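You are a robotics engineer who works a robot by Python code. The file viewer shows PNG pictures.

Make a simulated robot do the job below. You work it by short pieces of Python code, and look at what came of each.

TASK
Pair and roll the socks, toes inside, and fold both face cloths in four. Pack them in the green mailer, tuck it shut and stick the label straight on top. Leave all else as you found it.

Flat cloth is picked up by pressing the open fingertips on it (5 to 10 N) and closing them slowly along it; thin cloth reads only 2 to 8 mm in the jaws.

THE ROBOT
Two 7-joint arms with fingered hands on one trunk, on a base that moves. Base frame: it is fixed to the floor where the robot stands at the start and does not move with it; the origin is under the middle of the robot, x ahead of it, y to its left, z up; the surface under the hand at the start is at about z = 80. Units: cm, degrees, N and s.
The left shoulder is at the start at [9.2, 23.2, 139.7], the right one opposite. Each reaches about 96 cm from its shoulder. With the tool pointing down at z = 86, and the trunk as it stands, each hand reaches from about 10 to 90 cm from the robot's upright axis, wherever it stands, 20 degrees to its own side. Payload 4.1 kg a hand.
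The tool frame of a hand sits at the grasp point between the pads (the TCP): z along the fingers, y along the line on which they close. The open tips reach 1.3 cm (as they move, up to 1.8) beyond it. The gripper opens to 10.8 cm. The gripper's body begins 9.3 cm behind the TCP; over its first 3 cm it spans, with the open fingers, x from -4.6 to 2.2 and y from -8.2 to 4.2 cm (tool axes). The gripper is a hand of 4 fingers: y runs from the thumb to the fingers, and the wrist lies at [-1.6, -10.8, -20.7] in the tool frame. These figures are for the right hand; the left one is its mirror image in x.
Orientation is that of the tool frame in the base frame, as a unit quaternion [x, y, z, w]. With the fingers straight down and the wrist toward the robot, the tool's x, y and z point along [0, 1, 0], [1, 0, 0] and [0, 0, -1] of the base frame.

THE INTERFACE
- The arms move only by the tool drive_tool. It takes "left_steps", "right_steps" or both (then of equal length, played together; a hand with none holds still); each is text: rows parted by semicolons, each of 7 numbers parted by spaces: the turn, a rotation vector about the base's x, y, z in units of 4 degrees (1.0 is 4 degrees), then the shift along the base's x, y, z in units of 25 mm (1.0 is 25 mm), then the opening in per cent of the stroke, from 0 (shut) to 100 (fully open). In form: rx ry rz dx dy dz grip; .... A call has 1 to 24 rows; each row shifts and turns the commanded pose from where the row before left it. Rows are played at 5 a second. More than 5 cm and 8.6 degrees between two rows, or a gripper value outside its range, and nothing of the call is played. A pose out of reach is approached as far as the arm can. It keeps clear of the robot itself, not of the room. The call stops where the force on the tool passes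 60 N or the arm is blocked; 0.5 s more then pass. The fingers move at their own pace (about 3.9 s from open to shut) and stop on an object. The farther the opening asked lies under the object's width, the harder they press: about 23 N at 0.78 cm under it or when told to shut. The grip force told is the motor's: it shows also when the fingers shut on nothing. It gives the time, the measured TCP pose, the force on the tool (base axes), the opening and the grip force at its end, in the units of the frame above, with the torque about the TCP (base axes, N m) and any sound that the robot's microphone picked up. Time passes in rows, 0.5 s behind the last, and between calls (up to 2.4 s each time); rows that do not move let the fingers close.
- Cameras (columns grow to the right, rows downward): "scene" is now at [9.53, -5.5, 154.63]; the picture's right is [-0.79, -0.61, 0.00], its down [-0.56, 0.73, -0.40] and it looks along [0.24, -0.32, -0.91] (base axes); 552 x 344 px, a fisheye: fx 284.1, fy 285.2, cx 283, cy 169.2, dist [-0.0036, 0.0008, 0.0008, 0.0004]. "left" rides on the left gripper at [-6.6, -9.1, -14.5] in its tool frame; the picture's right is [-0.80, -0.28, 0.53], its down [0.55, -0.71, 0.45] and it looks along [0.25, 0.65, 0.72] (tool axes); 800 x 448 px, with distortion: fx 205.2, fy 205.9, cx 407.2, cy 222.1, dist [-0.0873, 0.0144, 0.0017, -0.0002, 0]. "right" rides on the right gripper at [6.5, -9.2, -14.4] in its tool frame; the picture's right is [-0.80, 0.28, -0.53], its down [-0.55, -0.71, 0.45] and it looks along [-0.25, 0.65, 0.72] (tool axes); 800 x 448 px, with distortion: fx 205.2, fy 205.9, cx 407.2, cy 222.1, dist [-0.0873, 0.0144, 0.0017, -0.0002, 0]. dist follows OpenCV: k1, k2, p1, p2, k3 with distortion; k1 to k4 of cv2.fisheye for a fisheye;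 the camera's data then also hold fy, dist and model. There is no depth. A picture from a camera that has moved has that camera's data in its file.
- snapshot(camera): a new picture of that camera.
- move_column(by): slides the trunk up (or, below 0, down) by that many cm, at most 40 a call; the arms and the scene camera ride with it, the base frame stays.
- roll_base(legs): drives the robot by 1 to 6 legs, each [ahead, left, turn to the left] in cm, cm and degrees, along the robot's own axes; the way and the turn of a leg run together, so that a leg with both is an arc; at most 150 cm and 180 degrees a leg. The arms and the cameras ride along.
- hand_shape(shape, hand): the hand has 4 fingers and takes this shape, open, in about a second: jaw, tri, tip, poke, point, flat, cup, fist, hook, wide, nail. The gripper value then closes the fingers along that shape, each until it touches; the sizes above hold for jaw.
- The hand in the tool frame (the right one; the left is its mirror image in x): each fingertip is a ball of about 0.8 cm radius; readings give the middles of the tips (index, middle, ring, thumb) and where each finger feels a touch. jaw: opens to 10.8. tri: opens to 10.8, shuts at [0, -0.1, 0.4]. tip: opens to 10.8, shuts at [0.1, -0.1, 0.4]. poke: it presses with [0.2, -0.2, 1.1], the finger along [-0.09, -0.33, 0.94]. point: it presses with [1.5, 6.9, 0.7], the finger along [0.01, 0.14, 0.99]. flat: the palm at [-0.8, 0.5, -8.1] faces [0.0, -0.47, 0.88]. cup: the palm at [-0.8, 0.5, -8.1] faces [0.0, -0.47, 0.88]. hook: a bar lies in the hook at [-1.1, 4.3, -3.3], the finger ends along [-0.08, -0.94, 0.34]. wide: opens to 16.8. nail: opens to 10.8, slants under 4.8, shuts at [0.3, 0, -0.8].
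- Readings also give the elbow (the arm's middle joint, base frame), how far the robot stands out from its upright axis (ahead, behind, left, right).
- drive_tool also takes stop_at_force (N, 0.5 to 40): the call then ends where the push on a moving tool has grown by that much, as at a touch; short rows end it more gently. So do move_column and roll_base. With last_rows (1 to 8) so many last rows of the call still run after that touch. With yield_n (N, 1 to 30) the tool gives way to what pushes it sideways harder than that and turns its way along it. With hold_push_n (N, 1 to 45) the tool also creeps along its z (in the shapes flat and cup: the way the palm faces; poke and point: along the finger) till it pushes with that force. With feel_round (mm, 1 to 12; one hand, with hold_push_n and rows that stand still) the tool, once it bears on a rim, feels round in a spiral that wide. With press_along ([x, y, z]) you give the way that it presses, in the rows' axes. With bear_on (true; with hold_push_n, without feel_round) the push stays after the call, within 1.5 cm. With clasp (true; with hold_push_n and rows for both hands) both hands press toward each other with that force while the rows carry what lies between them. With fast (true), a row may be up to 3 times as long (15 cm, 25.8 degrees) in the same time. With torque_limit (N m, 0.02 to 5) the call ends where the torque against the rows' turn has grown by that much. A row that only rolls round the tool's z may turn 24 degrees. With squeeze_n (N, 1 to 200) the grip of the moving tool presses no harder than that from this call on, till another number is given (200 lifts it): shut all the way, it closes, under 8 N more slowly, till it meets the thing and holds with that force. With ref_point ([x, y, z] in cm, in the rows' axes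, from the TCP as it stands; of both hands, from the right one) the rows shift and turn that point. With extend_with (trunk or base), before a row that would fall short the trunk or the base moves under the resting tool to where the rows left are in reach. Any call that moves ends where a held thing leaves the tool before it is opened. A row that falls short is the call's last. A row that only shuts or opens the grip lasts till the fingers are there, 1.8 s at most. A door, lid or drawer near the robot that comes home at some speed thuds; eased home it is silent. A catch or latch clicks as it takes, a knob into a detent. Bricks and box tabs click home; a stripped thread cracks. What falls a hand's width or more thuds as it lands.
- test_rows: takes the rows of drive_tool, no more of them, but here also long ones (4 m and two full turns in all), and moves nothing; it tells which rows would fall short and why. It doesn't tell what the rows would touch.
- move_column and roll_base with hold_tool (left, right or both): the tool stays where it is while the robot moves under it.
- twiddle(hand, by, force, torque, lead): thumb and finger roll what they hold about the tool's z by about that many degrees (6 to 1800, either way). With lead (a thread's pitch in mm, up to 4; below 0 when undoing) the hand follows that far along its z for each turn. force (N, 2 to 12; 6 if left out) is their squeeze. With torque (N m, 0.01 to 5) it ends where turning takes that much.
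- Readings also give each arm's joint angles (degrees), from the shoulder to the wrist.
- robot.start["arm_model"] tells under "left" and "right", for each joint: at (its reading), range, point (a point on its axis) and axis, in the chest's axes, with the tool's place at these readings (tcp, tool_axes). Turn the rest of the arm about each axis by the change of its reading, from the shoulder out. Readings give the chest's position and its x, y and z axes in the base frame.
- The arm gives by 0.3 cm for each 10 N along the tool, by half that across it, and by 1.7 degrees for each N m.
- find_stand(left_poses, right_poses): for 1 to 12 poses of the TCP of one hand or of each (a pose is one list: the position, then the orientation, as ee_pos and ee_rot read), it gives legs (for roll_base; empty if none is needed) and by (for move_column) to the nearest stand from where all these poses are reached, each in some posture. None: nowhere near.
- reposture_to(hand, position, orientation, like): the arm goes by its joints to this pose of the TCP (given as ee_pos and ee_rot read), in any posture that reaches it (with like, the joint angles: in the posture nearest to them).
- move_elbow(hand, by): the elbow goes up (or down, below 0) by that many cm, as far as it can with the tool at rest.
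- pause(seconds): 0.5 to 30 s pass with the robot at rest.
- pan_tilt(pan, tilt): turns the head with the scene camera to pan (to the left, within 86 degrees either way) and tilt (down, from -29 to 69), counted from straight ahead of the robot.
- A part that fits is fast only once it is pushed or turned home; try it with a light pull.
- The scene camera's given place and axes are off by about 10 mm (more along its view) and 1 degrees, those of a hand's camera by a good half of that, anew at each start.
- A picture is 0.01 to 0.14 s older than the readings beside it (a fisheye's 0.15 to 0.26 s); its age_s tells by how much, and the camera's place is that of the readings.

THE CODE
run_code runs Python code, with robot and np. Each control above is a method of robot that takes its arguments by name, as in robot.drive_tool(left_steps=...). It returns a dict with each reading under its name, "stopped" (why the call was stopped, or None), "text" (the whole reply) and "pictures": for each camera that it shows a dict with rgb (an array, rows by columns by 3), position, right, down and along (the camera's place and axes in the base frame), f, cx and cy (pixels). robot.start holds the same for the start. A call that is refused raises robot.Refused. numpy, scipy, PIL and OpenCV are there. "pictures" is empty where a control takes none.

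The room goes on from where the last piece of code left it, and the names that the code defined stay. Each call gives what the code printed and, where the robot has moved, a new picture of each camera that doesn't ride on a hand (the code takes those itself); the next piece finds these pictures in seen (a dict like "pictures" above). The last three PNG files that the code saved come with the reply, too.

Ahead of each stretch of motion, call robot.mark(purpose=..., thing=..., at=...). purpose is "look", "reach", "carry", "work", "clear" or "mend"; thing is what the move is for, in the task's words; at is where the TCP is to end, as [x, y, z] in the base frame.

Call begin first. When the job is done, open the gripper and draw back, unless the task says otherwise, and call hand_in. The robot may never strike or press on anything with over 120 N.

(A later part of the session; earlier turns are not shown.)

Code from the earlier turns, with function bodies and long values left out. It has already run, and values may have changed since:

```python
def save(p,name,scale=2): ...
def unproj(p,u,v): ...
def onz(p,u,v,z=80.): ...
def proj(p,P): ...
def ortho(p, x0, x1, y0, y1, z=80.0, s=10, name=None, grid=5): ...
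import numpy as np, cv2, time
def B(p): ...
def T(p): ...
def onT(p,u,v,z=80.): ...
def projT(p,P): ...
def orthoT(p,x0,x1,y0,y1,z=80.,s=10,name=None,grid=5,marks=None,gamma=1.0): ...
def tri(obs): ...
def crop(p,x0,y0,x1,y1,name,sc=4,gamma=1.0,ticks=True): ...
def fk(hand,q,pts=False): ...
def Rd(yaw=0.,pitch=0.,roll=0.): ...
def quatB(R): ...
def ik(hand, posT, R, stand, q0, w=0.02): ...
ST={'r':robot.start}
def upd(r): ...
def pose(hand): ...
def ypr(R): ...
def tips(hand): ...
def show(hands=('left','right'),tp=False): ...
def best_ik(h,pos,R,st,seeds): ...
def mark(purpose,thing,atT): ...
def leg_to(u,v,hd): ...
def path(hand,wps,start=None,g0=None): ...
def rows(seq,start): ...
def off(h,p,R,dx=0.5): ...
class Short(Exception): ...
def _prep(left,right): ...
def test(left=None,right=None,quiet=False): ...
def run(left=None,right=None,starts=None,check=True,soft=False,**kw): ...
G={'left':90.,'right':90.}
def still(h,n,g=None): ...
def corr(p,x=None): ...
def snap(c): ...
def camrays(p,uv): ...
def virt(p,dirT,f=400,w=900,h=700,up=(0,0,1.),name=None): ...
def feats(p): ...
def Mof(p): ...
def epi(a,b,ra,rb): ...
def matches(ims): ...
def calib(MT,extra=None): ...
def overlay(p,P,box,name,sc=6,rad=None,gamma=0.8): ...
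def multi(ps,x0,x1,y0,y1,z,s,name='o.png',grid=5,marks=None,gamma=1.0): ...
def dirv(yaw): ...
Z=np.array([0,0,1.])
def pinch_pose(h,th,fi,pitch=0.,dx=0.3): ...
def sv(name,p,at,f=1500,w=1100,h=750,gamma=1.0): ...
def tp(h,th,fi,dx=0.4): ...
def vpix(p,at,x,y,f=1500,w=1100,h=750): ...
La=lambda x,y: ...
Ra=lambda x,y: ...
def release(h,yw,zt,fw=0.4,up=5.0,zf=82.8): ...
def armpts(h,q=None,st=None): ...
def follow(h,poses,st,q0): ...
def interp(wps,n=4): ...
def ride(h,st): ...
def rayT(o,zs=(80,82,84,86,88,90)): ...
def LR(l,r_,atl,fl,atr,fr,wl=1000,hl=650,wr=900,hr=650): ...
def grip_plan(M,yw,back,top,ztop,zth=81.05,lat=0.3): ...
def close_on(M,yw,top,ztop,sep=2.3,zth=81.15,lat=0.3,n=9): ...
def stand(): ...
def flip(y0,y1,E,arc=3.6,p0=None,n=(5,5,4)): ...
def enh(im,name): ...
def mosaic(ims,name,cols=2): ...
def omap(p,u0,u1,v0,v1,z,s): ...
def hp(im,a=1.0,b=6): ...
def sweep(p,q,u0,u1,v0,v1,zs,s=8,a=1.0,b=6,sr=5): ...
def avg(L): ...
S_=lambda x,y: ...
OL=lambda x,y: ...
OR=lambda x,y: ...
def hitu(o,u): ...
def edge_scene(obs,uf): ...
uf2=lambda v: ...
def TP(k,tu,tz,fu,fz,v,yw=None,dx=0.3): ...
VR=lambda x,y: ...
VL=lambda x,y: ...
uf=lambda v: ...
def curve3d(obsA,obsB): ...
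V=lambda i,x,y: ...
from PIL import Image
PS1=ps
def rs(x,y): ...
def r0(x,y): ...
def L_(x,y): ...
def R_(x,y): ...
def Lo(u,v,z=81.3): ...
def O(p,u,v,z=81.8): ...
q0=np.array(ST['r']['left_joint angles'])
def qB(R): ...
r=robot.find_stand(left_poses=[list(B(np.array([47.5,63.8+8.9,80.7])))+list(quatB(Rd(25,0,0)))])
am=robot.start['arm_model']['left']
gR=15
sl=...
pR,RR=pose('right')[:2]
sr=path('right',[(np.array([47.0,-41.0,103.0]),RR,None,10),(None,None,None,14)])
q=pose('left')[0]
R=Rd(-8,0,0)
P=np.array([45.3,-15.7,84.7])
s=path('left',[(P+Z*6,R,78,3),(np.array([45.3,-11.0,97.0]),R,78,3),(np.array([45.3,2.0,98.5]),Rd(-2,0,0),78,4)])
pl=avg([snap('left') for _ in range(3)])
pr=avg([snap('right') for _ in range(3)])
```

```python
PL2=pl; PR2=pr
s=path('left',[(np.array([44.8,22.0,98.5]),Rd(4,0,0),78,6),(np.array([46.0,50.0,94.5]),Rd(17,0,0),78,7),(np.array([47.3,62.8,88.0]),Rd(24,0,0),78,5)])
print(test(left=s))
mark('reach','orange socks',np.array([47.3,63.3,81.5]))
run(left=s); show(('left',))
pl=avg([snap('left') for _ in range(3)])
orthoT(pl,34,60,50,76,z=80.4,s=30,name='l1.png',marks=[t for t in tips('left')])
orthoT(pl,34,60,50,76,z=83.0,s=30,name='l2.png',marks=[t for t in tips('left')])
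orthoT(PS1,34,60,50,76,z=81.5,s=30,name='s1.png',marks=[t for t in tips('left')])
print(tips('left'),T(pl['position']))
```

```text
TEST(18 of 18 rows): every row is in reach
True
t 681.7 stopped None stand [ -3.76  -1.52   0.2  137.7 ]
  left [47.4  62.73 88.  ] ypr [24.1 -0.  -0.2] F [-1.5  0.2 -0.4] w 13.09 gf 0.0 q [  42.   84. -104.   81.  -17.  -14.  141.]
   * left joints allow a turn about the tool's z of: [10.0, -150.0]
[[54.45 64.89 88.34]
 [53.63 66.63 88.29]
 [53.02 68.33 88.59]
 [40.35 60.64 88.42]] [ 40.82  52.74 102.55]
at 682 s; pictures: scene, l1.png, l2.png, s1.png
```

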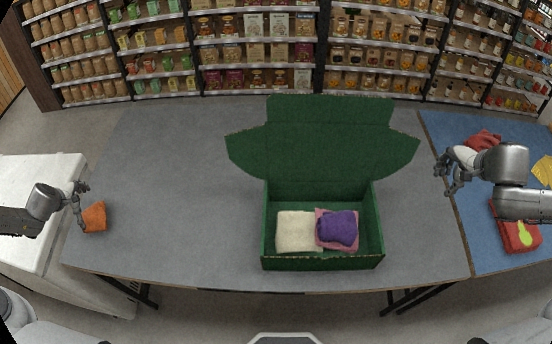

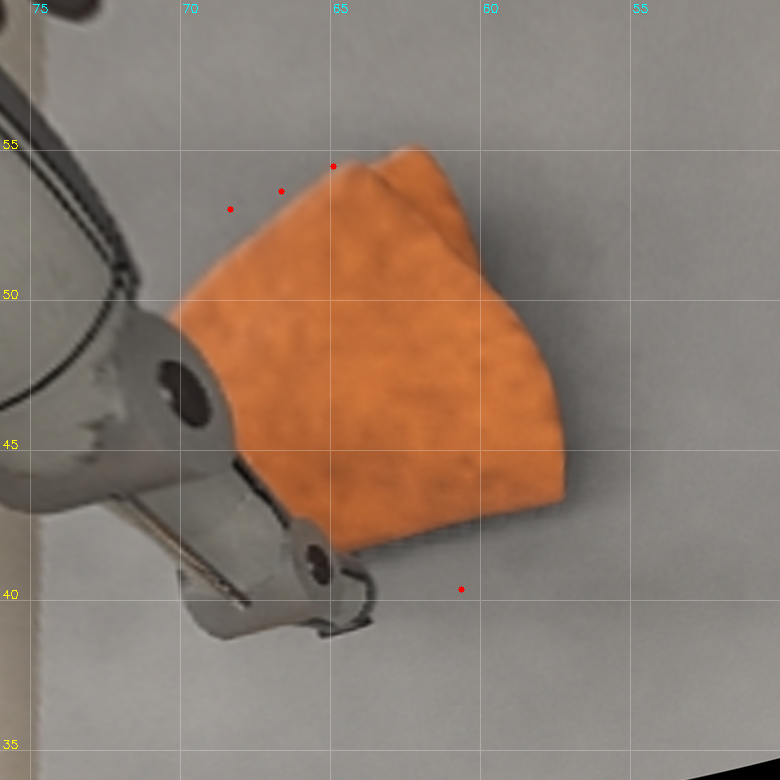

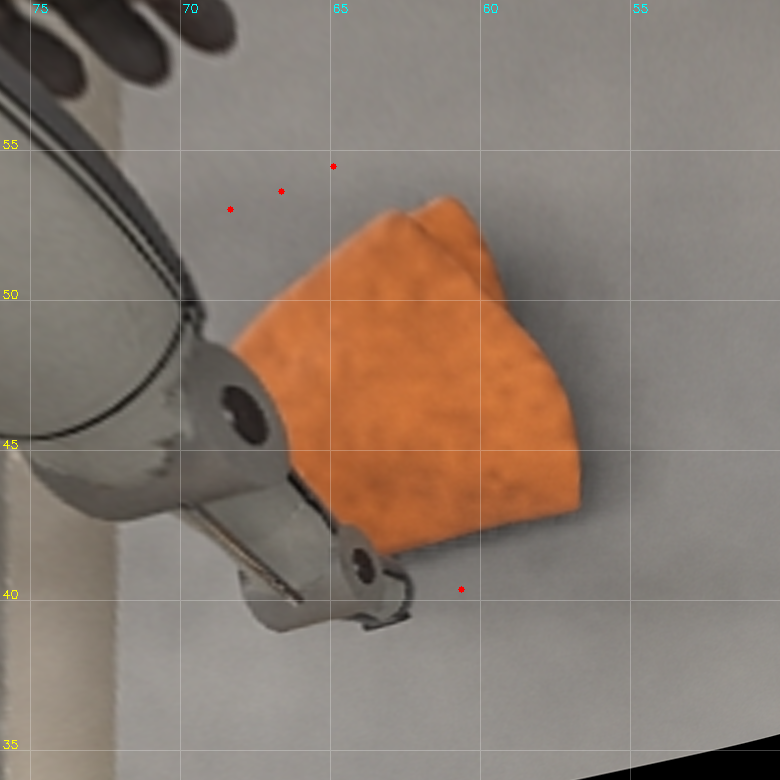

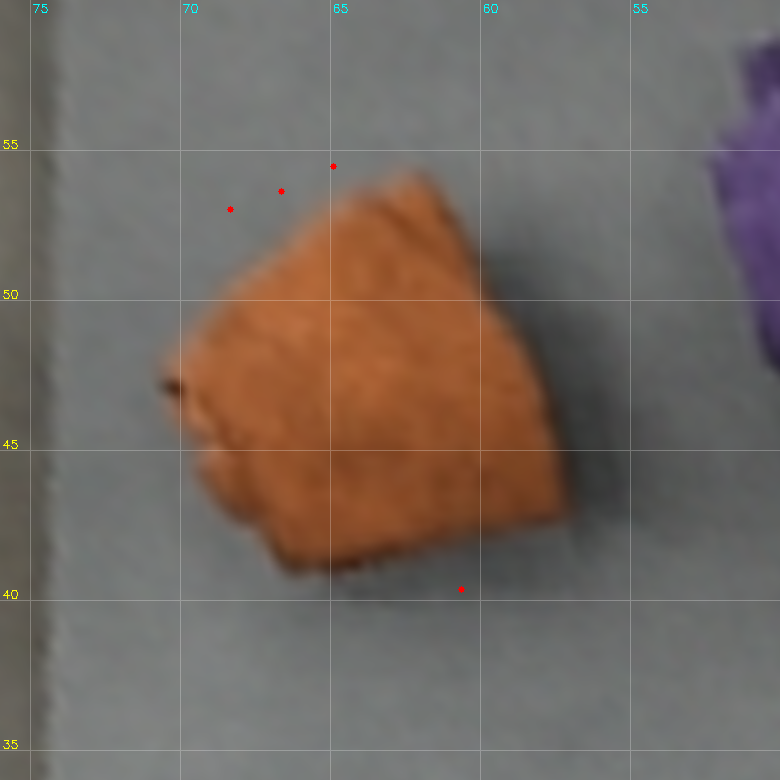

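```python
R=Rd(24,-0.5,0); P=np.array([46.9,63.1,80.75])
s=path('left',[(P+Z*1.0,R,78,4),(P,R,78,2),(P+Z*0.6,R,65,3),(P+Z*0.78,R,50,4),(P+Z*0.78,R,20,9),(None,None,20,2)])
mark('reach','orange socks',P)
run(left=s,soft=True)
show(('left',)); print(tips('left'))
p,R=pose('left')[:2]
s=path('left',[(p+Z*1.2,R,17,2),(p+Z*6+np.array([-0.3,-1.5,0]),Rd(22,0,0),15,4)])
mark('carry','orange socks',np.array([45.3,-4.5,85]))
run(left=s,soft=True); show(('left',))
pl=avg([snap('left') for _ in range(3)]); ps=avg([snap('scene') for _ in range(4)])
q=pose('left')[0]
sv('l1.png',pl,q,f=800)
sv('s1.png',ps,q,f=3000)
def VV(p,at,f,x,y): return vpix(p,np.array(at),x,y,f=f)
print(tri([VV(PL2,[45,-13,84],1300,665,45),VV(PR2,[45,-16,84],2000,860,383)]),tri([VV(PL2,[45,-13,84],1300,412,315),VV(PR2,[45,-16,84],2000,545,18)]),tri([VV(PL2,[45,-13,84],1300,884,375),VV(PR2,[45,-16,84],2000,322,592)]))
```

```text
t 688.8 stopped None stand [ -3.76  -1.54   0.1  137.7 ]
  left [46.83 63.02 81.61] ypr [24.  -0.5  0.2] F [-1.5  1.1 -0.1] w 3.04 gf 1.3 q [ 31.  76. -92.  70. -22. -11. 142.]
   * left_mean force: [-1.06, 1.63, -0.53]
   * right_mean force: [-0.65, 0.06, -1.16]
   * left joints allow a turn about the tool's z of: [70.0, -130.0]
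[[49.33 63.16 81.13]
 [48.51 64.84 81.28]
 [47.48 66.27 81.44]
 [44.9  62.27 81.41]]
t 691.3 stopped None stand [ -3.76  -1.55   0.2  137.65]
  left [46.56 61.58 87.53] ypr [22.1 -0.2  0.4] F [ 0.2  1.1 -2.5] w 2.67 gf 0.1 q [  42.   84. -104.   82.  -20.  -15.  142.]
   * left joints allow a turn about the tool's z of: [10.0, -160.0]
(array([ 48.98, -20.07,  87.49]), [0.37, 0.37]) (array([ 46.81, -10.52,  87.84]), [0.04, 0.04]) (array([ 39.47, -19.06,  84.14]), [0.01, 0.01])
at 692 s; pictures: scene, l1.png, s1.png
```

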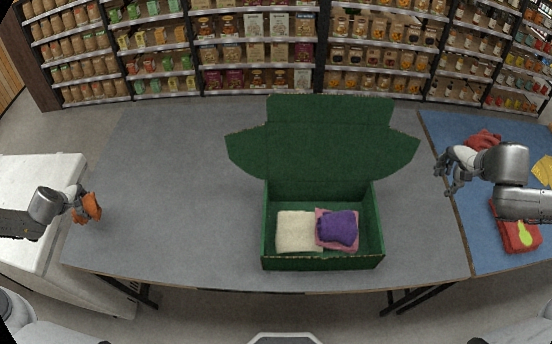

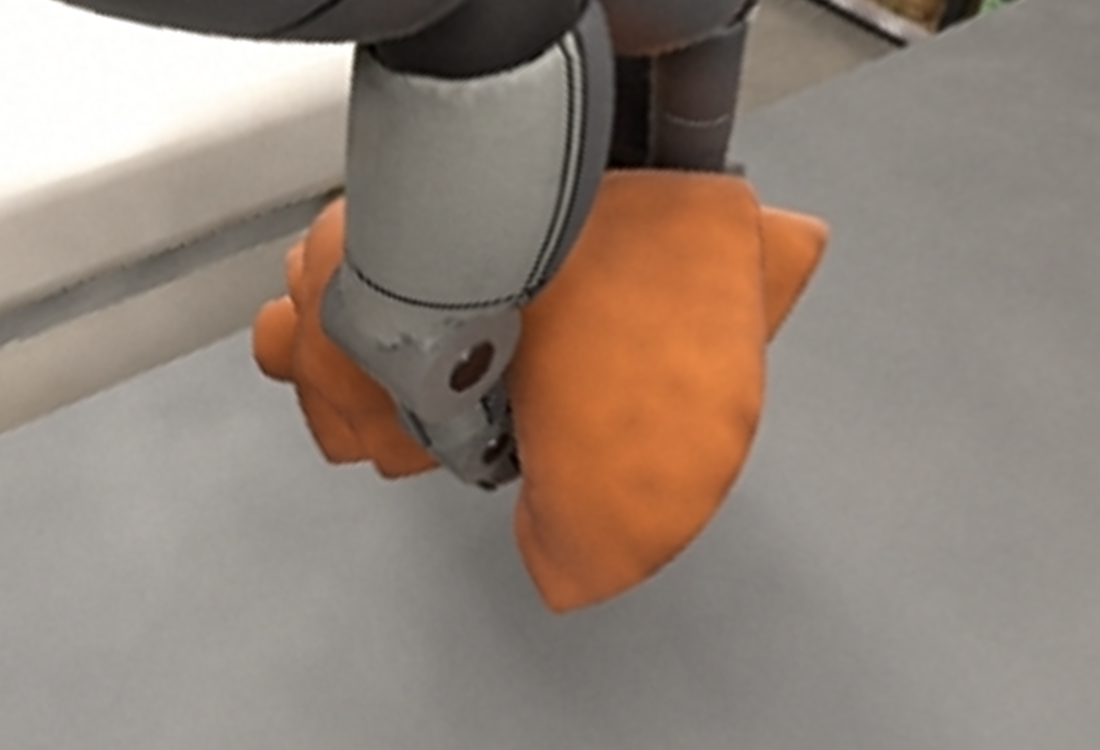

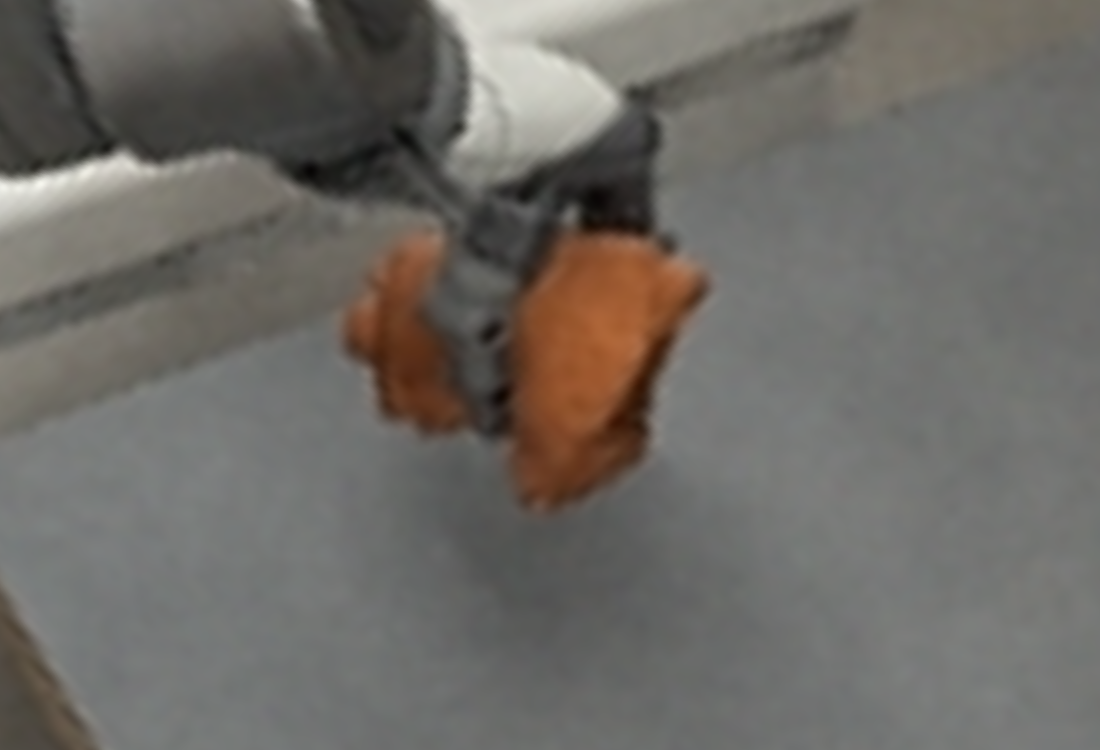

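```python
gR=11
sl=path('left',[(np.array([46.0,54.0,94.0]),Rd(16,0,0),gR,4),(np.array([45.3,30.0,98.5]),Rd(6,0,0),gR,7),(np.array([45.3,8.0,99.0]),Rd(0,0,0),gR,6),(np.array([45.3,-2.5,97.5]),Rd(0,0,0),gR,4),(np.array([45.3,-4.7,93.0]),Rd(0,0,0),gR,3)])
print(test(left=sl))
mark('carry','orange socks',np.array([45.3,-4.7,84.5]))
run(left=sl,soft=True); show(('left',))
pl=avg([snap('left') for _ in range(3)]); pr=avg([snap('right') for _ in range(3)]); ps=avg([snap('scene') for _ in range(3)])
q=pose('left')[0]
sv('l1.png',pl,q-Z*3,f=700)
sv('r1.png',pr,q-Z*2,f=1700,gamma=0.8)
sv('s1.png',ps,q-Z*2,f=2200,gamma=0.8)
```

```text
TEST(24 of 24 rows): every row is in reach
True
t 697.6 stopped None stand [ -3.65  -1.85   0.2  137.85]
  left [45.36 -4.75 93.02] ypr [-0.1 -0.  -0.3] F [-1.2  1.3 -1.5] w 1.57 gf 0.1 q [  72.   24. -111.  116.   22.  -83.  128.]
   * left joints allow a turn about the tool's z of: [270.0, -60.0]
at 698 s; pictures: scene, l1.png, r1.png, s1.png
```

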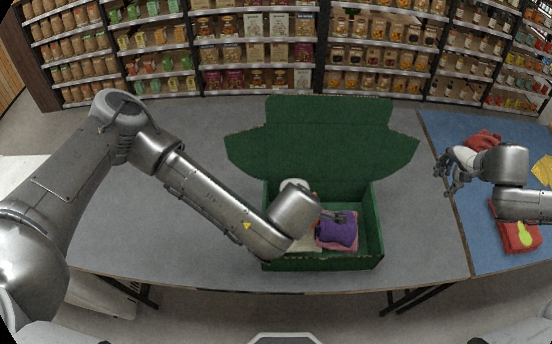

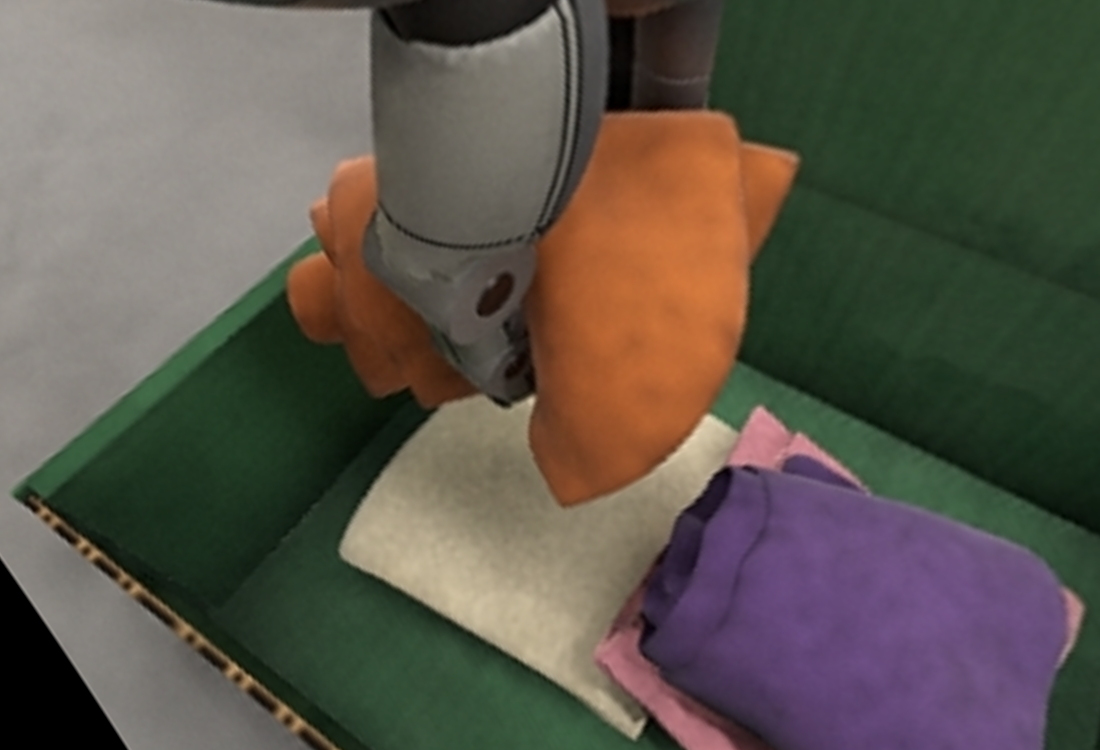

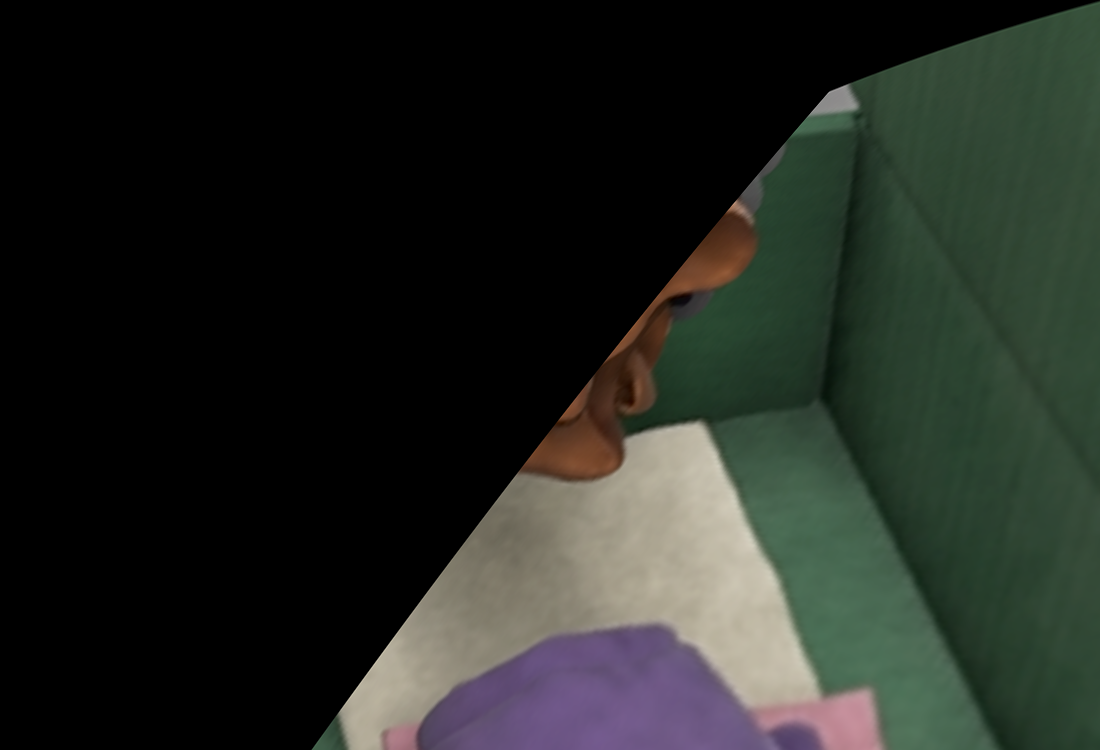

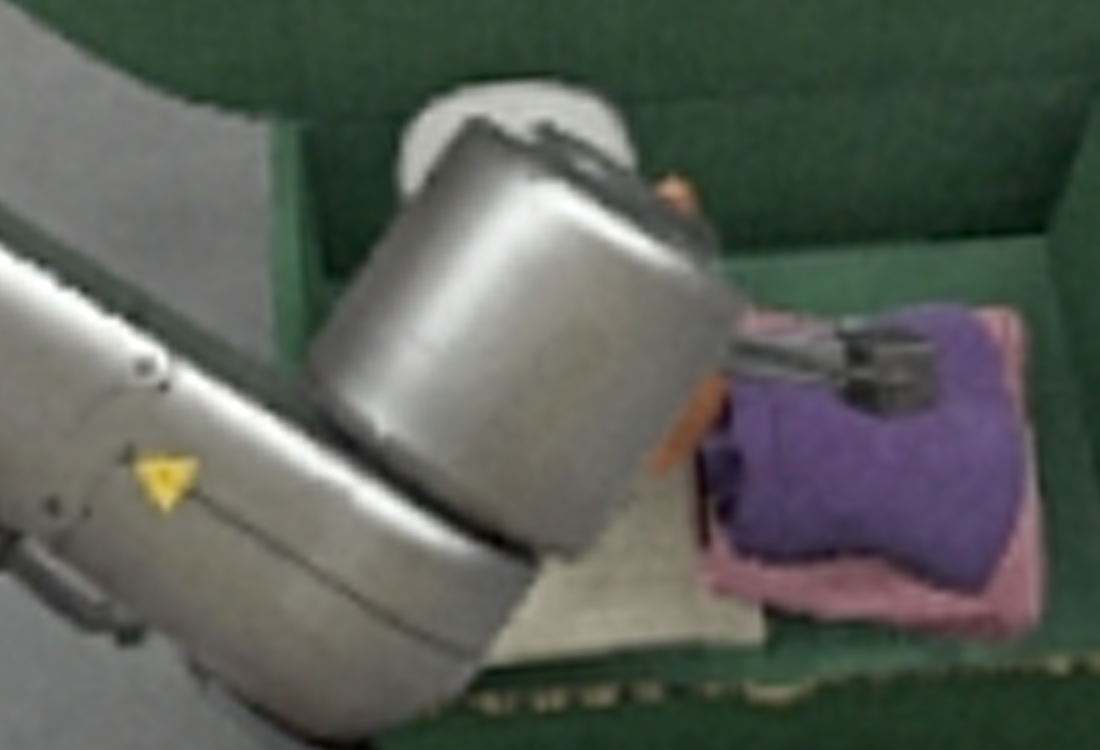

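```python
R=Rd(0,0,0); P=np.array([45.3,-5.1,84.8])
s=path('left',[(P,R,gR,5),(P-Z*0.2,R,50,7),(P-Z*0.9,R,76,6),(None,None,None,1)])
mark('carry','orange socks',P)
run(left=s,soft=True); show(('left',))
s=path('left',[(P+Z*6,R,76,3),(np.array([45.0,-2.0,97.0]),R,70,3),(np.array([45.0,9.0,101.0]),Rd(0,0,0),50,5)])
mark('clear','orange socks',s[-1][0])
run(left=s,soft=True); show(('left',))
pl=avg([snap('left') for _ in range(3)]); pr=avg([snap('right') for _ in range(3)]); ps=avg([snap('scene') for _ in range(5)])
sv('l1.png',pl,np.array([45,-7,84]),f=1300,gamma=0.8)
sv('r1.png',pr,np.array([45,-9,84]),f=1800,gamma=0.7)
orthoT(ps,30,60,-28,6,z=86,s=28,name='s1.png',gamma=0.8)
```

```text
t 704.2 stopped None stand [ -3.67  -1.85   0.2  137.84]
  left [45.23 -5.07 83.88] ypr [-0.1 -0.1 -0.1] F [-2.  -0.7  0. ] w 12.82 gf 0.0 q [  65.   19. -116.  102.   16.  -76.  130.]
   * left joints allow a turn about the tool's z of: [280.0, -80.0]
t 707.2 stopped None stand [ -3.66  -1.79   0.1  137.77]
  left [ 45.07   8.93 101.01] ypr [0.  0.1 0.2] F [-1.   0.1 -0.5] w 8.37 gf 0.1 q [  76.   49. -114.  136.   18.  -80.  124.]
   * left joints allow a turn about the tool's z of: [360.0, -60.0]
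at 707 s; pictures: scene, l1.png, r1.png, s1.png
```

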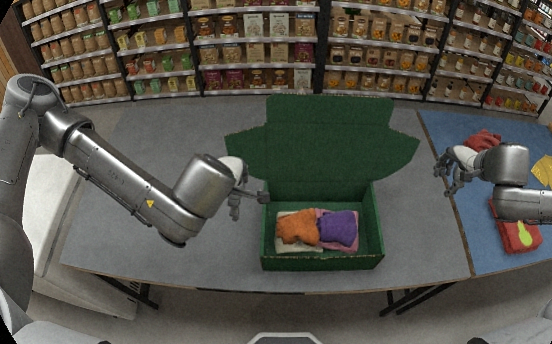

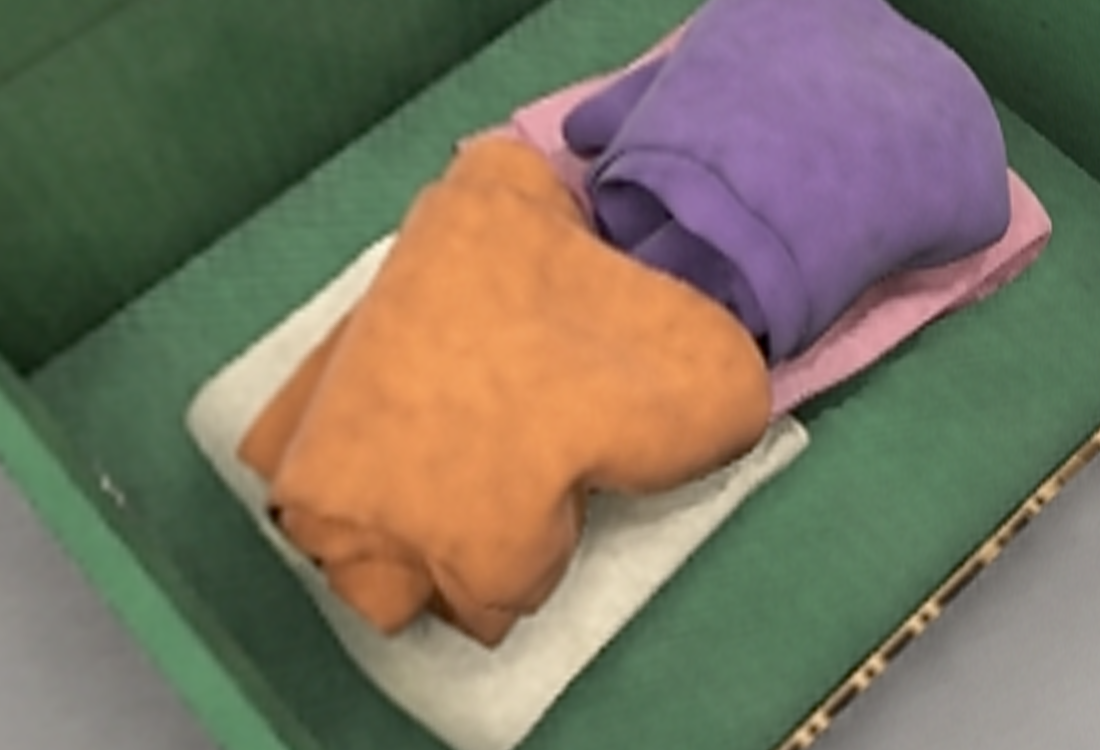

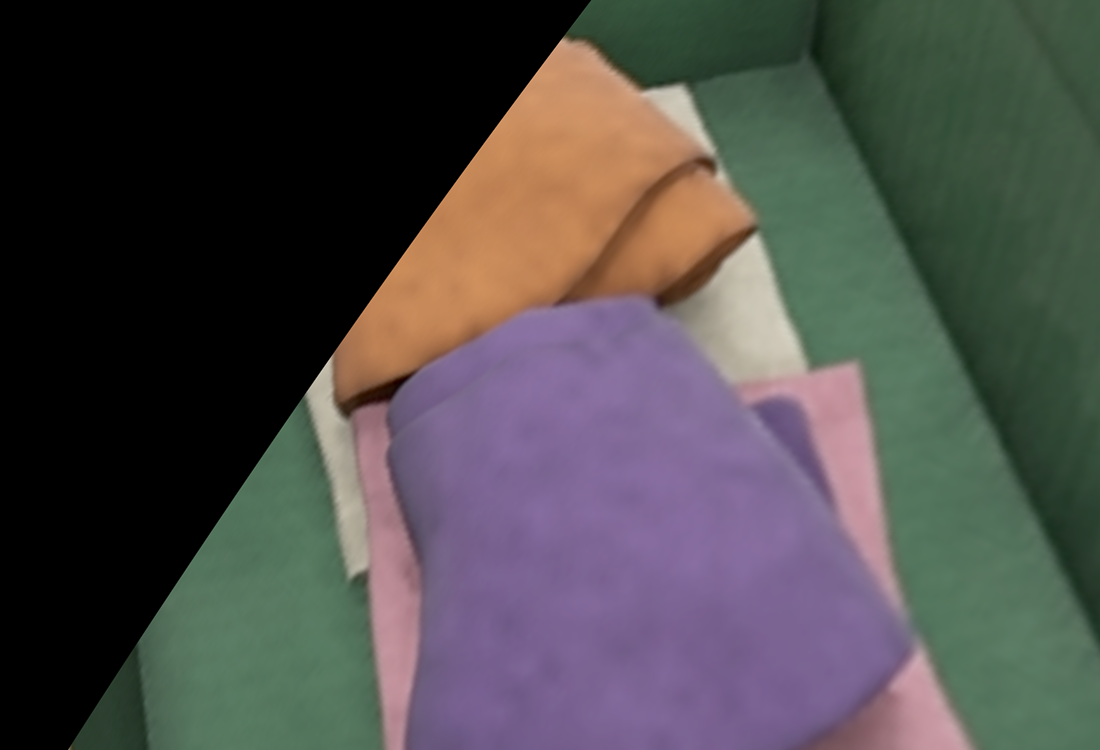

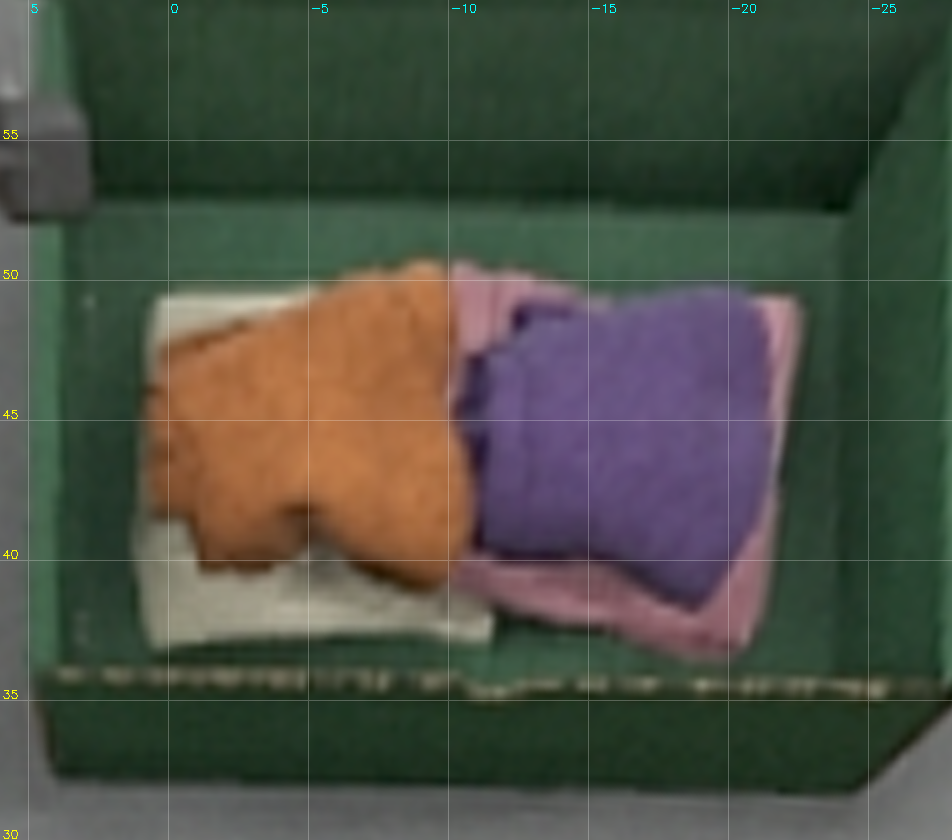

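```python
pl=avg([snap('left') for _ in range(4)]); pr=avg([snap('right') for _ in range(4)]); ps=avg([snap('scene') for _ in range(8)])
def planeview(p,u,v0,v1,z0,z1,s,name,gamma=0.8,ang=-1.0):
    vs=np.arange(v1,v0,-1/s); zs=np.arange(z1,z0,-1/s); V,Zz=np.meshgrid(vs,zs)
    U=u-(V+10.5)*np.tan(np.radians(ang))
    x=np.array(projT(p,np.stack([U,V,Zz],-1).reshape(-1,3)))
    if x.shape[0]<=3 and x.shape[-1]>3: x=x.T
    im=cv2.remap(p['rgb'],x[:,0].reshape(V.shape).astype(np.float32),x[:,1].reshape(V.shape).astype(np.float32),cv2.INTER_CUBIC)
    im=(255*(im/255.)**gamma).astype(np.uint8)
    for v in range(int(np.ceil(v0/5))*5,int(v1)+1,5):
        X=int((v1-v)*s); cv2.line(im,(X,0),(X,im.shape[0]),(200,200,200),1); cv2.putText(im,str(v),(X+2,12),0,0.45,(0,255,255),1)
    for z in range(int(np.ceil(z0/5))*5,int(z1)+1,5):
        Y=int((z1-z)*s); cv2.line(im,(0,Y),(im.shape[1],Y),(200,200,200),1); cv2.putText(im,str(z),(2,Y-2),0,0.45,(255,255,0),1)
    Image.fromarray(im).save(name)
import cv2
planeview(ps,56.2,-38,17,87,127,20,'s1.png')
planeview(pl,56.2,-38,17,87,127,20,'l1.png')
planeview(pr,56.2,-38,17,87,127,20,'r1.png')
print(T(pl['position']),T(pr['position']),T(ps['position']))
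```

```text
[ 34.91   2.41 115.49] [ 38.27 -35.15 117.57] [  9.79  -1.42 155.87]
at 707 s; pictures: s1.png, l1.png, r1.png
```

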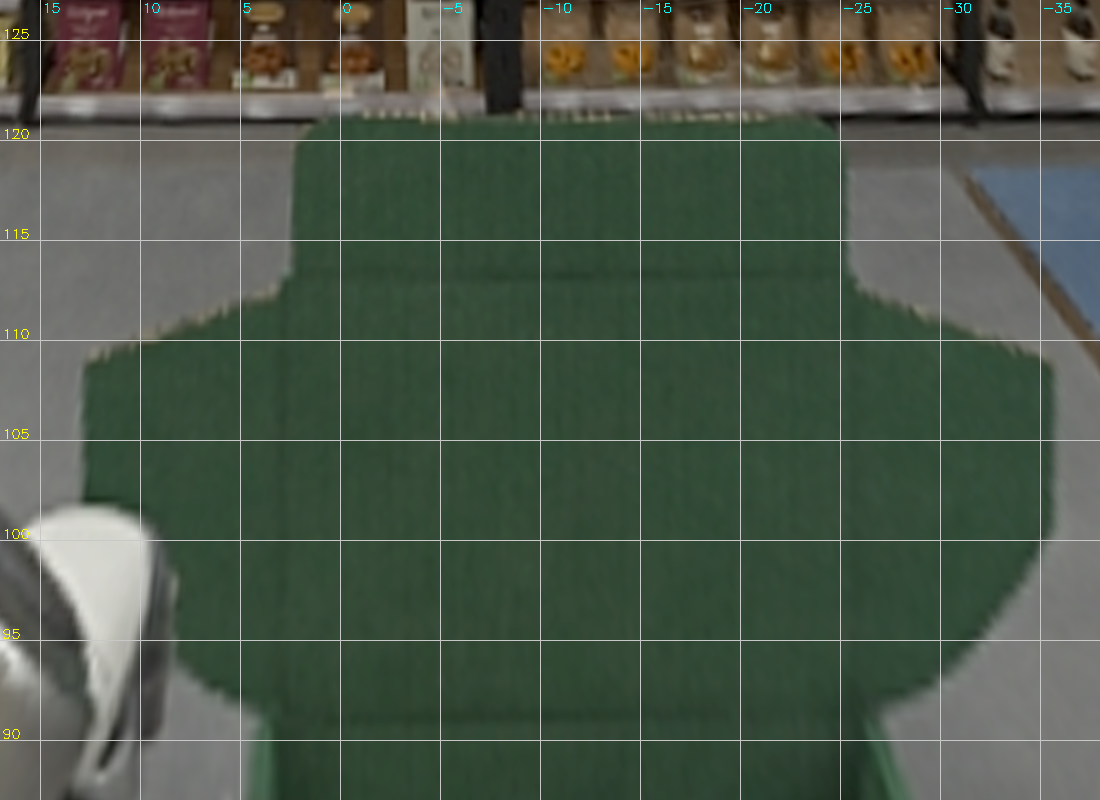

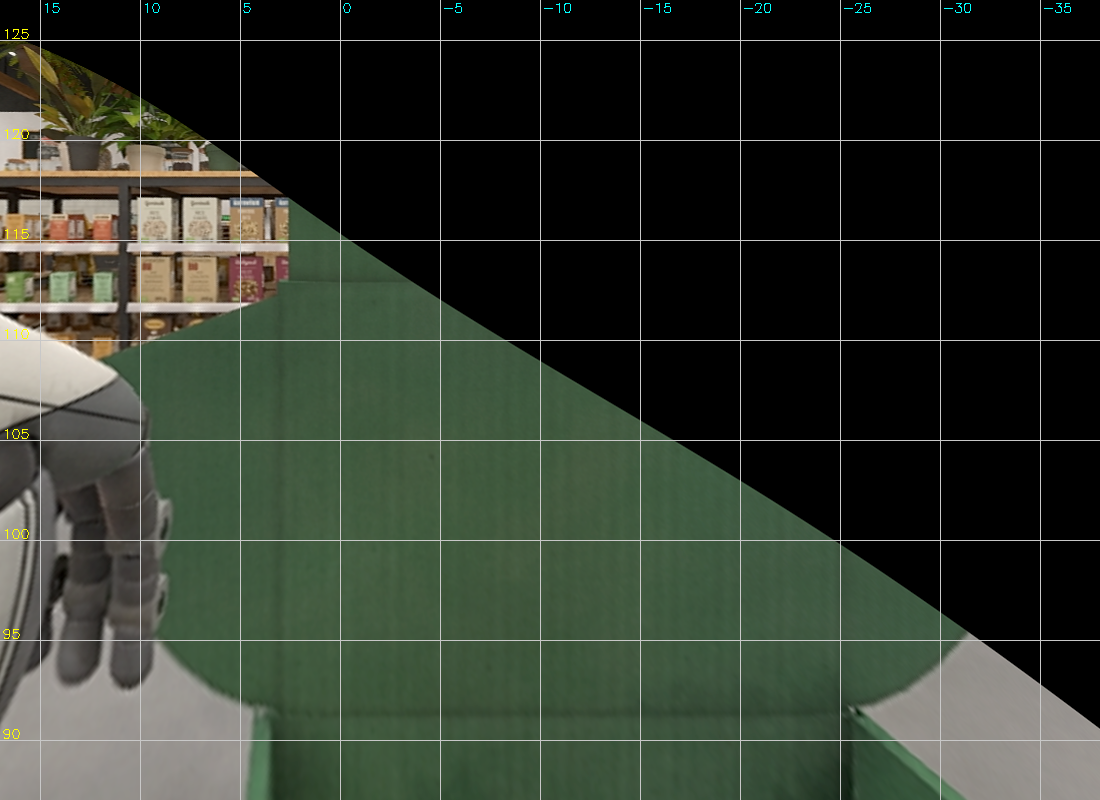

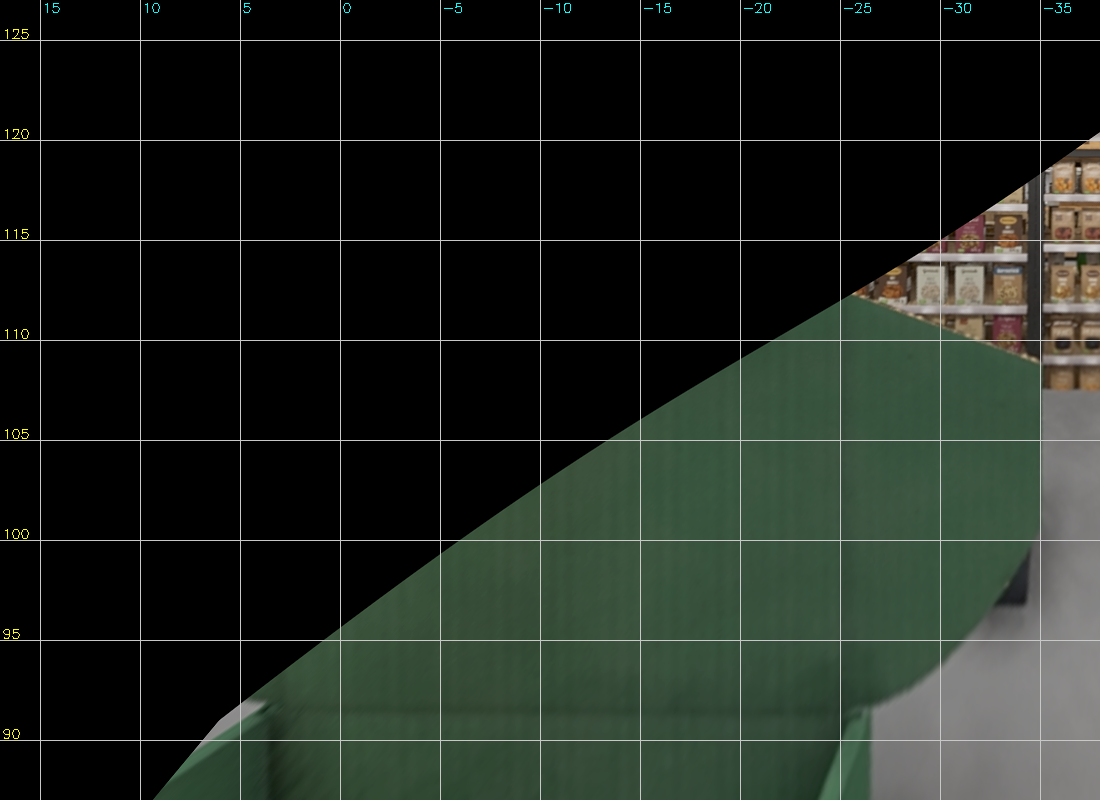

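```python
from scipy.spatial.transform import Rotation as Rot
BOX=dict(u=56.3,v=-11.1,z=91.3,hd=-1.0,hw=14.1,L=21.7)
def Rz(a): return Rot.from_euler('z',a,degrees=True).as_matrix()
def lidframe(theta):
    # returns hinge centre, e_s (hinge->front crease), n (outer normal), e_v
    Rb=Rz(BOX['hd']); t=np.radians(theta)
    return np.array([BOX['u'],BOX['v'],BOX['z']]),Rb@np.array([-np.sin(t),0,np.cos(t)]),Rb@np.array([np.cos(t),0,np.sin(t)]),Rb@np.array([0,1.,0])
def wingpose(h,phi,theta=0,beta=30,r=7.6,s=16.0,lead=0,back=0,off=0):
    sg=1 if h=='left' else -1
    H,es,nl,ev=lidframe(theta); C=H+ev*sg*BOX['hw']
    def fr(a):
        a=np.radians(a); return ev*sg*np.cos(a)-nl*np.sin(a), nl*np.cos(a)+ev*sg*np.sin(a)
    er,n=fr(phi); P=C+er*r+es*s+n*off
    er2,n2=fr(phi+lead); b=np.radians(beta)
    y=-n2; z=-(np.sin(b)*er2+np.cos(b)*es); R=np.stack([np.cross(y,z),y,z],1)
    return P-z*back,R
print(type(pose('left')[1]))
def chain(h,poses,st,q0):
    q=np.array(q0,float); out=[]
    for P,R in poses:
        q,e1,e2=ik(h,P,R,st,q); out.append((q.copy(),e1,e2))
    return out
def lerp(a,b,n):
    from scipy.spatial.transform import Slerp
    S=Slerp([0,1],Rot.from_matrix([a[1],b[1]]))
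    return [(a[0]+(b[0]-a[0])*t,S(t).as_matrix()) for t in np.linspace(0,1,n+1)[1:]]
q0=ST['r']['left_joint angles']
for st in [(-3.7,-11.1,0,138),(-7,-11.1,0,141)]:
  for beta in (20,40,60):
    cur=(pose('left')[0]+np.array([st[0]+3.66,-9.3,st[3]-137.8]),pose('left')[1])
    ap=lerp(cur,(np.array([50,20,112.]),Rd(-80,0,0)),8)+lerp((np.array([50,20,112.]),Rd(-80,0,0)),wingpose('left',0,beta=beta,back=5),10)
    sw=[wingpose('left',f,beta=beta) for f in range(0,126,5)]
    o=chain('left',ap+sw,st,q0)
    print(st,beta,'maxerr',round(max(x[1] for x in o),2),round(max(x[2] for x in o),2))
    for i in (18,18+6,18+12,18+18,18+25): print('    ',o[i][0].round(0),round(o[i][1],2),round(o[i][2],2))
```

```text
<class 'numpy.ndarray'>
(-3.7, -11.1, 0, 138) 20 maxerr 0.0 0.0
     [  92.   43. -130.   60.  -23.   87.   -2.] 0.0 0.0
     [  93.   57. -129.   83.  -16.   62.   20.] 0.0 0.0
     [  94.   65. -129.  105.  -11.   31.   39.] 0.0 0.0
     [  94.   65. -129.  121.   -4.   -5.   56.] 0.0 0.0
     [  93.   54. -124.  130.    9.  -45.   78.] 0.0 0.0
(-3.7, -11.1, 0, 138) 40 maxerr 0.0 0.0
     [  84.   48. -123.   56.  -15.   92.  -17.] 0.0 0.0
     [  83.   65. -120.   88.   -9.   57.    0.] 0.0 0.0
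     [  77.   75. -114.  115.   -3.   18.   11.] 0.0 0.0
     [  63.   71. -100.  131.   -4.  -27.   26.] 0.0 0.0
     [ 62.  49. -95. 134.   2. -79.  45.] 0.0 0.0
(-3.7, -11.1, 0, 138) 60 maxerr 0.0 0.0
     [  74.   47. -118.   48.   -7.  101.  -32.] 0.0 0.0
     [  71.   68. -111.   89.    1.   59.  -22.] 0.0 0.0
     [ 48.  78. -88. 121.  17.  13. -30.] 0.0 0.0
     [ 17.  56. -55. 134.  -3. -36. -18.] 0.0 0.0
     [ 18.  24. -57. 126. -29. -79. -10.] 0.0 0.0
(-7, -11.1, 0, 141) 20 maxerr 0.0 0.0
     [  88.   36. -135.   45.  -16.   92.   -8.] 0.0 0.0
     [  91.   50. -132.   74.  -10.   65.   15.] 0.0 0.0
     [  92.   60. -131.   97.   -3.   33.   32.] 0.0 0.0
     [  88.   62. -125.  115.    3.   -3.   47.] 0.0 0.0
     [  85.   53. -117.  123.   12.  -43.   70.] 0.0 0.0
(-7, -11.1, 0, 141) 40 maxerr 0.0 0.0
     [  80.   39. -129.   39.   -9.   99.  -22.] 0.0 0.0
     [  82.   59. -123.   79.   -4.   61.   -4.] 0.0 0.0
     [  76.   70. -115.  107.    4.   20.    5.] 0.0 0.0
     [ 58.  67. -94. 124.   1. -24.  19.] 0.0 0.0
     [ 55.  47. -88. 126.   1. -73.  39.] 0.0 0.0
(-7, -11.1, 0, 141) 60 maxerr 0.51 0.97
     [  73.   33. -145.   25.   18.  113.  -40.] 0.02 0.03
     [  83.   57. -137.   83.   24.   65.  -39.] 0.0 0.0
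     [  66.   73. -109.  118.   53.   18.  -61.] 0.0 0.0
     [ 10.  45. -43. 128.  13. -37. -42.] 0.0 0.0
     [  7.   9. -42. 117. -31. -64. -28.] 0.0 0.0
at 707 s; pictures: none, as the robot has not moved
```

```python
mark('reach','mailer wings',wingpose('left',0)[0])
upd(robot.roll_base(legs=[[0.0,-9.3,0.0]]))
upd(robot.hand_shape(shape='jaw',hand='left')); G['left']=100.0
show()
def mir(P,R):
    M=np.diag([1,-1,1.]); Rb=Rz(BOX['hd']); c=np.array([BOX['u'],BOX['v'],0]); Mw=Rb@M@Rb.T
    return c+Mw@(P-c), Mw@R@np.diag([-1,1,1.])
wl=[(np.array([45.0,12.0,106.0]),Rd(-35,0,0),60,5),(np.array([49.0,20.0,112.0]),Rd(-95,0,0),30,8)]
P,R=wingpose('left',0,back=7); wl.append((P,R,30,11))
wr=[(np.array([48.0,-47.0,107.0]),Rd(35,0,0),30,5),(*mir(*wl[1][:2]),30,8),(*wingpose('right',0,back=7),30,11)]
print(mir(P,R)[0],wr[-1][0],np.abs(mir(P,R)[1]-wr[-1][1]).max())
sl=path('left',wl); sr=path('right',wr)
print(test(left=sl,right=sr))
for h,s in (('left',sl),('right',sr)):
    o=chain(h,[(x[0],x[1]) for x in s],stand(),ST['r'][h+'_joint angles'])
    for i in (4,12,18,23): print(h,o[i][0].round(0),armpts(h,o[i][0])[0][3:].round(0).tolist())
```

```text
t 709.9 stopped None stand [ -3.67 -10.71  -0.2  137.77]
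  left [ 45.08  -0.12 101.  ] ypr [-0.1  0.2  0.1] F [-0.1  0.3  0. ] w 10.42 gf 0.0 q [  76.   49. -114.  136.   18.  -80.  124.]
  right [ 46.93 -50.14 103.  ] ypr [ 0.  -0.3  0.2] F [-0.8  0.3 -0.9] w 4.29 gf 0.1 q [ 36.  91. -74. 130.  20. -44.  85.]
[ 55.86 -36.3  113.36] [ 55.86 -36.3  113.36] 1.734723475976807e-18
TEST(24 of 24 rows): every row is in reach
True
left [  85.   79. -125.  135.    8.  -31.   87.] [[25.0, 45.0, 146.0], [29.0, 39.0, 138.0], [37.0, 20.0, 127.0], [40.0, 18.0, 122.0]]
left [ 106.   74. -144.  100.   -9.   44.   64.] [[27.0, 41.0, 153.0], [36.0, 41.0, 146.0], [52.0, 31.0, 133.0], [51.0, 27.0, 128.0]]
left [  97.   64. -132.   80.  -12.   73.   25.] [[33.0, 37.0, 149.0], [43.0, 38.0, 143.0], [61.0, 28.0, 132.0], [59.0, 25.0, 128.0]]
left [  93.   52. -127.   61.  -20.   94.   -9.] [[38.0, 31.0, 146.0], [48.0, 32.0, 142.0], [68.0, 23.0, 132.0], [64.0, 21.0, 128.0]]
right [ 55.  94. -85. 128.  54. -24.  32.] [[14.0, -71.0, 143.0], [22.0, -66.0, 137.0], [40.0, -55.0, 128.0], [43.0, -53.0, 123.0]]
right [ 67.  84. -73. 114. 125. -56. -63.] [[22.0, -68.0, 143.0], [31.0, -63.0, 141.0], [50.0, -53.0, 133.0], [50.0, -49.0, 128.0]]
right [  65.   69.  -64.   93.  135.  -83. -112.] [[29.0, -64.0, 139.0], [39.0, -60.0, 138.0], [59.0, -50.0, 132.0], [57.0, -47.0, 128.0]]
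right [  69.   56.  -61.   78.  129. -106. -148.] [[35.0, -58.0, 136.0], [45.0, -54.0, 136.0], [67.0, -45.0, 132.0], [63.0, -43.0, 128.0]]
at 710 s; pictures: scene
```

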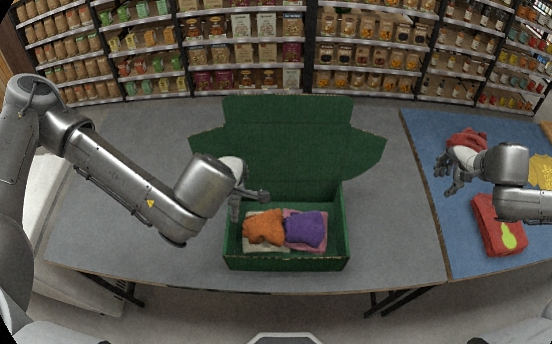

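```python
st=stand(); qa=np.array(ST['r']['right_joint angles'])
Pm,Rm=np.array([50.0,-46.0,113.0]),Rd(100,0,0)
qb,e1,e2=ik('right',Pm,Rm,st,np.array([96,72,-132,98,-12,44,60.])); print(qb.round(0),e1,e2)
for t in np.linspace(0,1,6):
    P,tc=armpts('right',qa+(qb-qa)*t); print(tc.round(1),P[3:].round(0).tolist())
o=chain('right',lerp((Pm,Rm),wingpose('right',0,back=7),10)+[wingpose('right',f) for f in range(0,126,5)],st,qb)
for i in (4,9,10,16,22,28,35): print(o[i][0].round(0),round(o[i][1],2))
```

```text
[ 101.   77. -137.   90.  -15.   56.   62.] 0.0001315204030019794 0.0002608658797833388
[ 46.6 -50.1 103.5] [[13.0, -72.0, 139.0], [20.0, -67.0, 132.0], [36.0, -52.0, 124.0], [39.0, -52.0, 120.0]]
[ 51.4 -45.5 104.7] [[16.0, -71.0, 140.0], [23.0, -67.0, 132.0], [40.0, -52.0, 124.0], [43.0, -51.0, 120.0]]
[ 53.7 -41.7 106.2] [[19.0, -69.0, 141.0], [27.0, -66.0, 134.0], [43.0, -53.0, 124.0], [47.0, -50.0, 121.0]]
[ 53.7 -40.  107.7] [[22.0, -68.0, 144.0], [30.0, -66.0, 136.0], [47.0, -53.0, 126.0], [49.0, -50.0, 122.0]]
[ 52.2 -41.4 109.6] [[25.0, -66.0, 147.0], [33.0, -65.0, 140.0], [51.0, -55.0, 129.0], [51.0, -51.0, 125.0]]
[ 50. -46. 113.] [[26.0, -64.0, 152.0], [35.0, -65.0, 145.0], [53.0, -56.0, 134.0], [53.0, -53.0, 129.0]]
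[  94.   67. -127.   78.  -16.   76.   28.] 0.0
[  91.   54. -122.   63.  -23.   93.   -6.] 0.0
[  86.   49. -122.   61.  -22.   88.   -6.] 0.0
[  86.   64. -120.   88.  -17.   58.   14.] 0.0
[  85.   72. -120.  111.  -13.   23.   32.] 0.0
[  84.   70. -120.  128.   -8.  -18.   48.] 0.0
[  84.   53. -115.  134.    8.  -64.   69.] 0.0
at 710 s; pictures: none, as the robot has not moved
```

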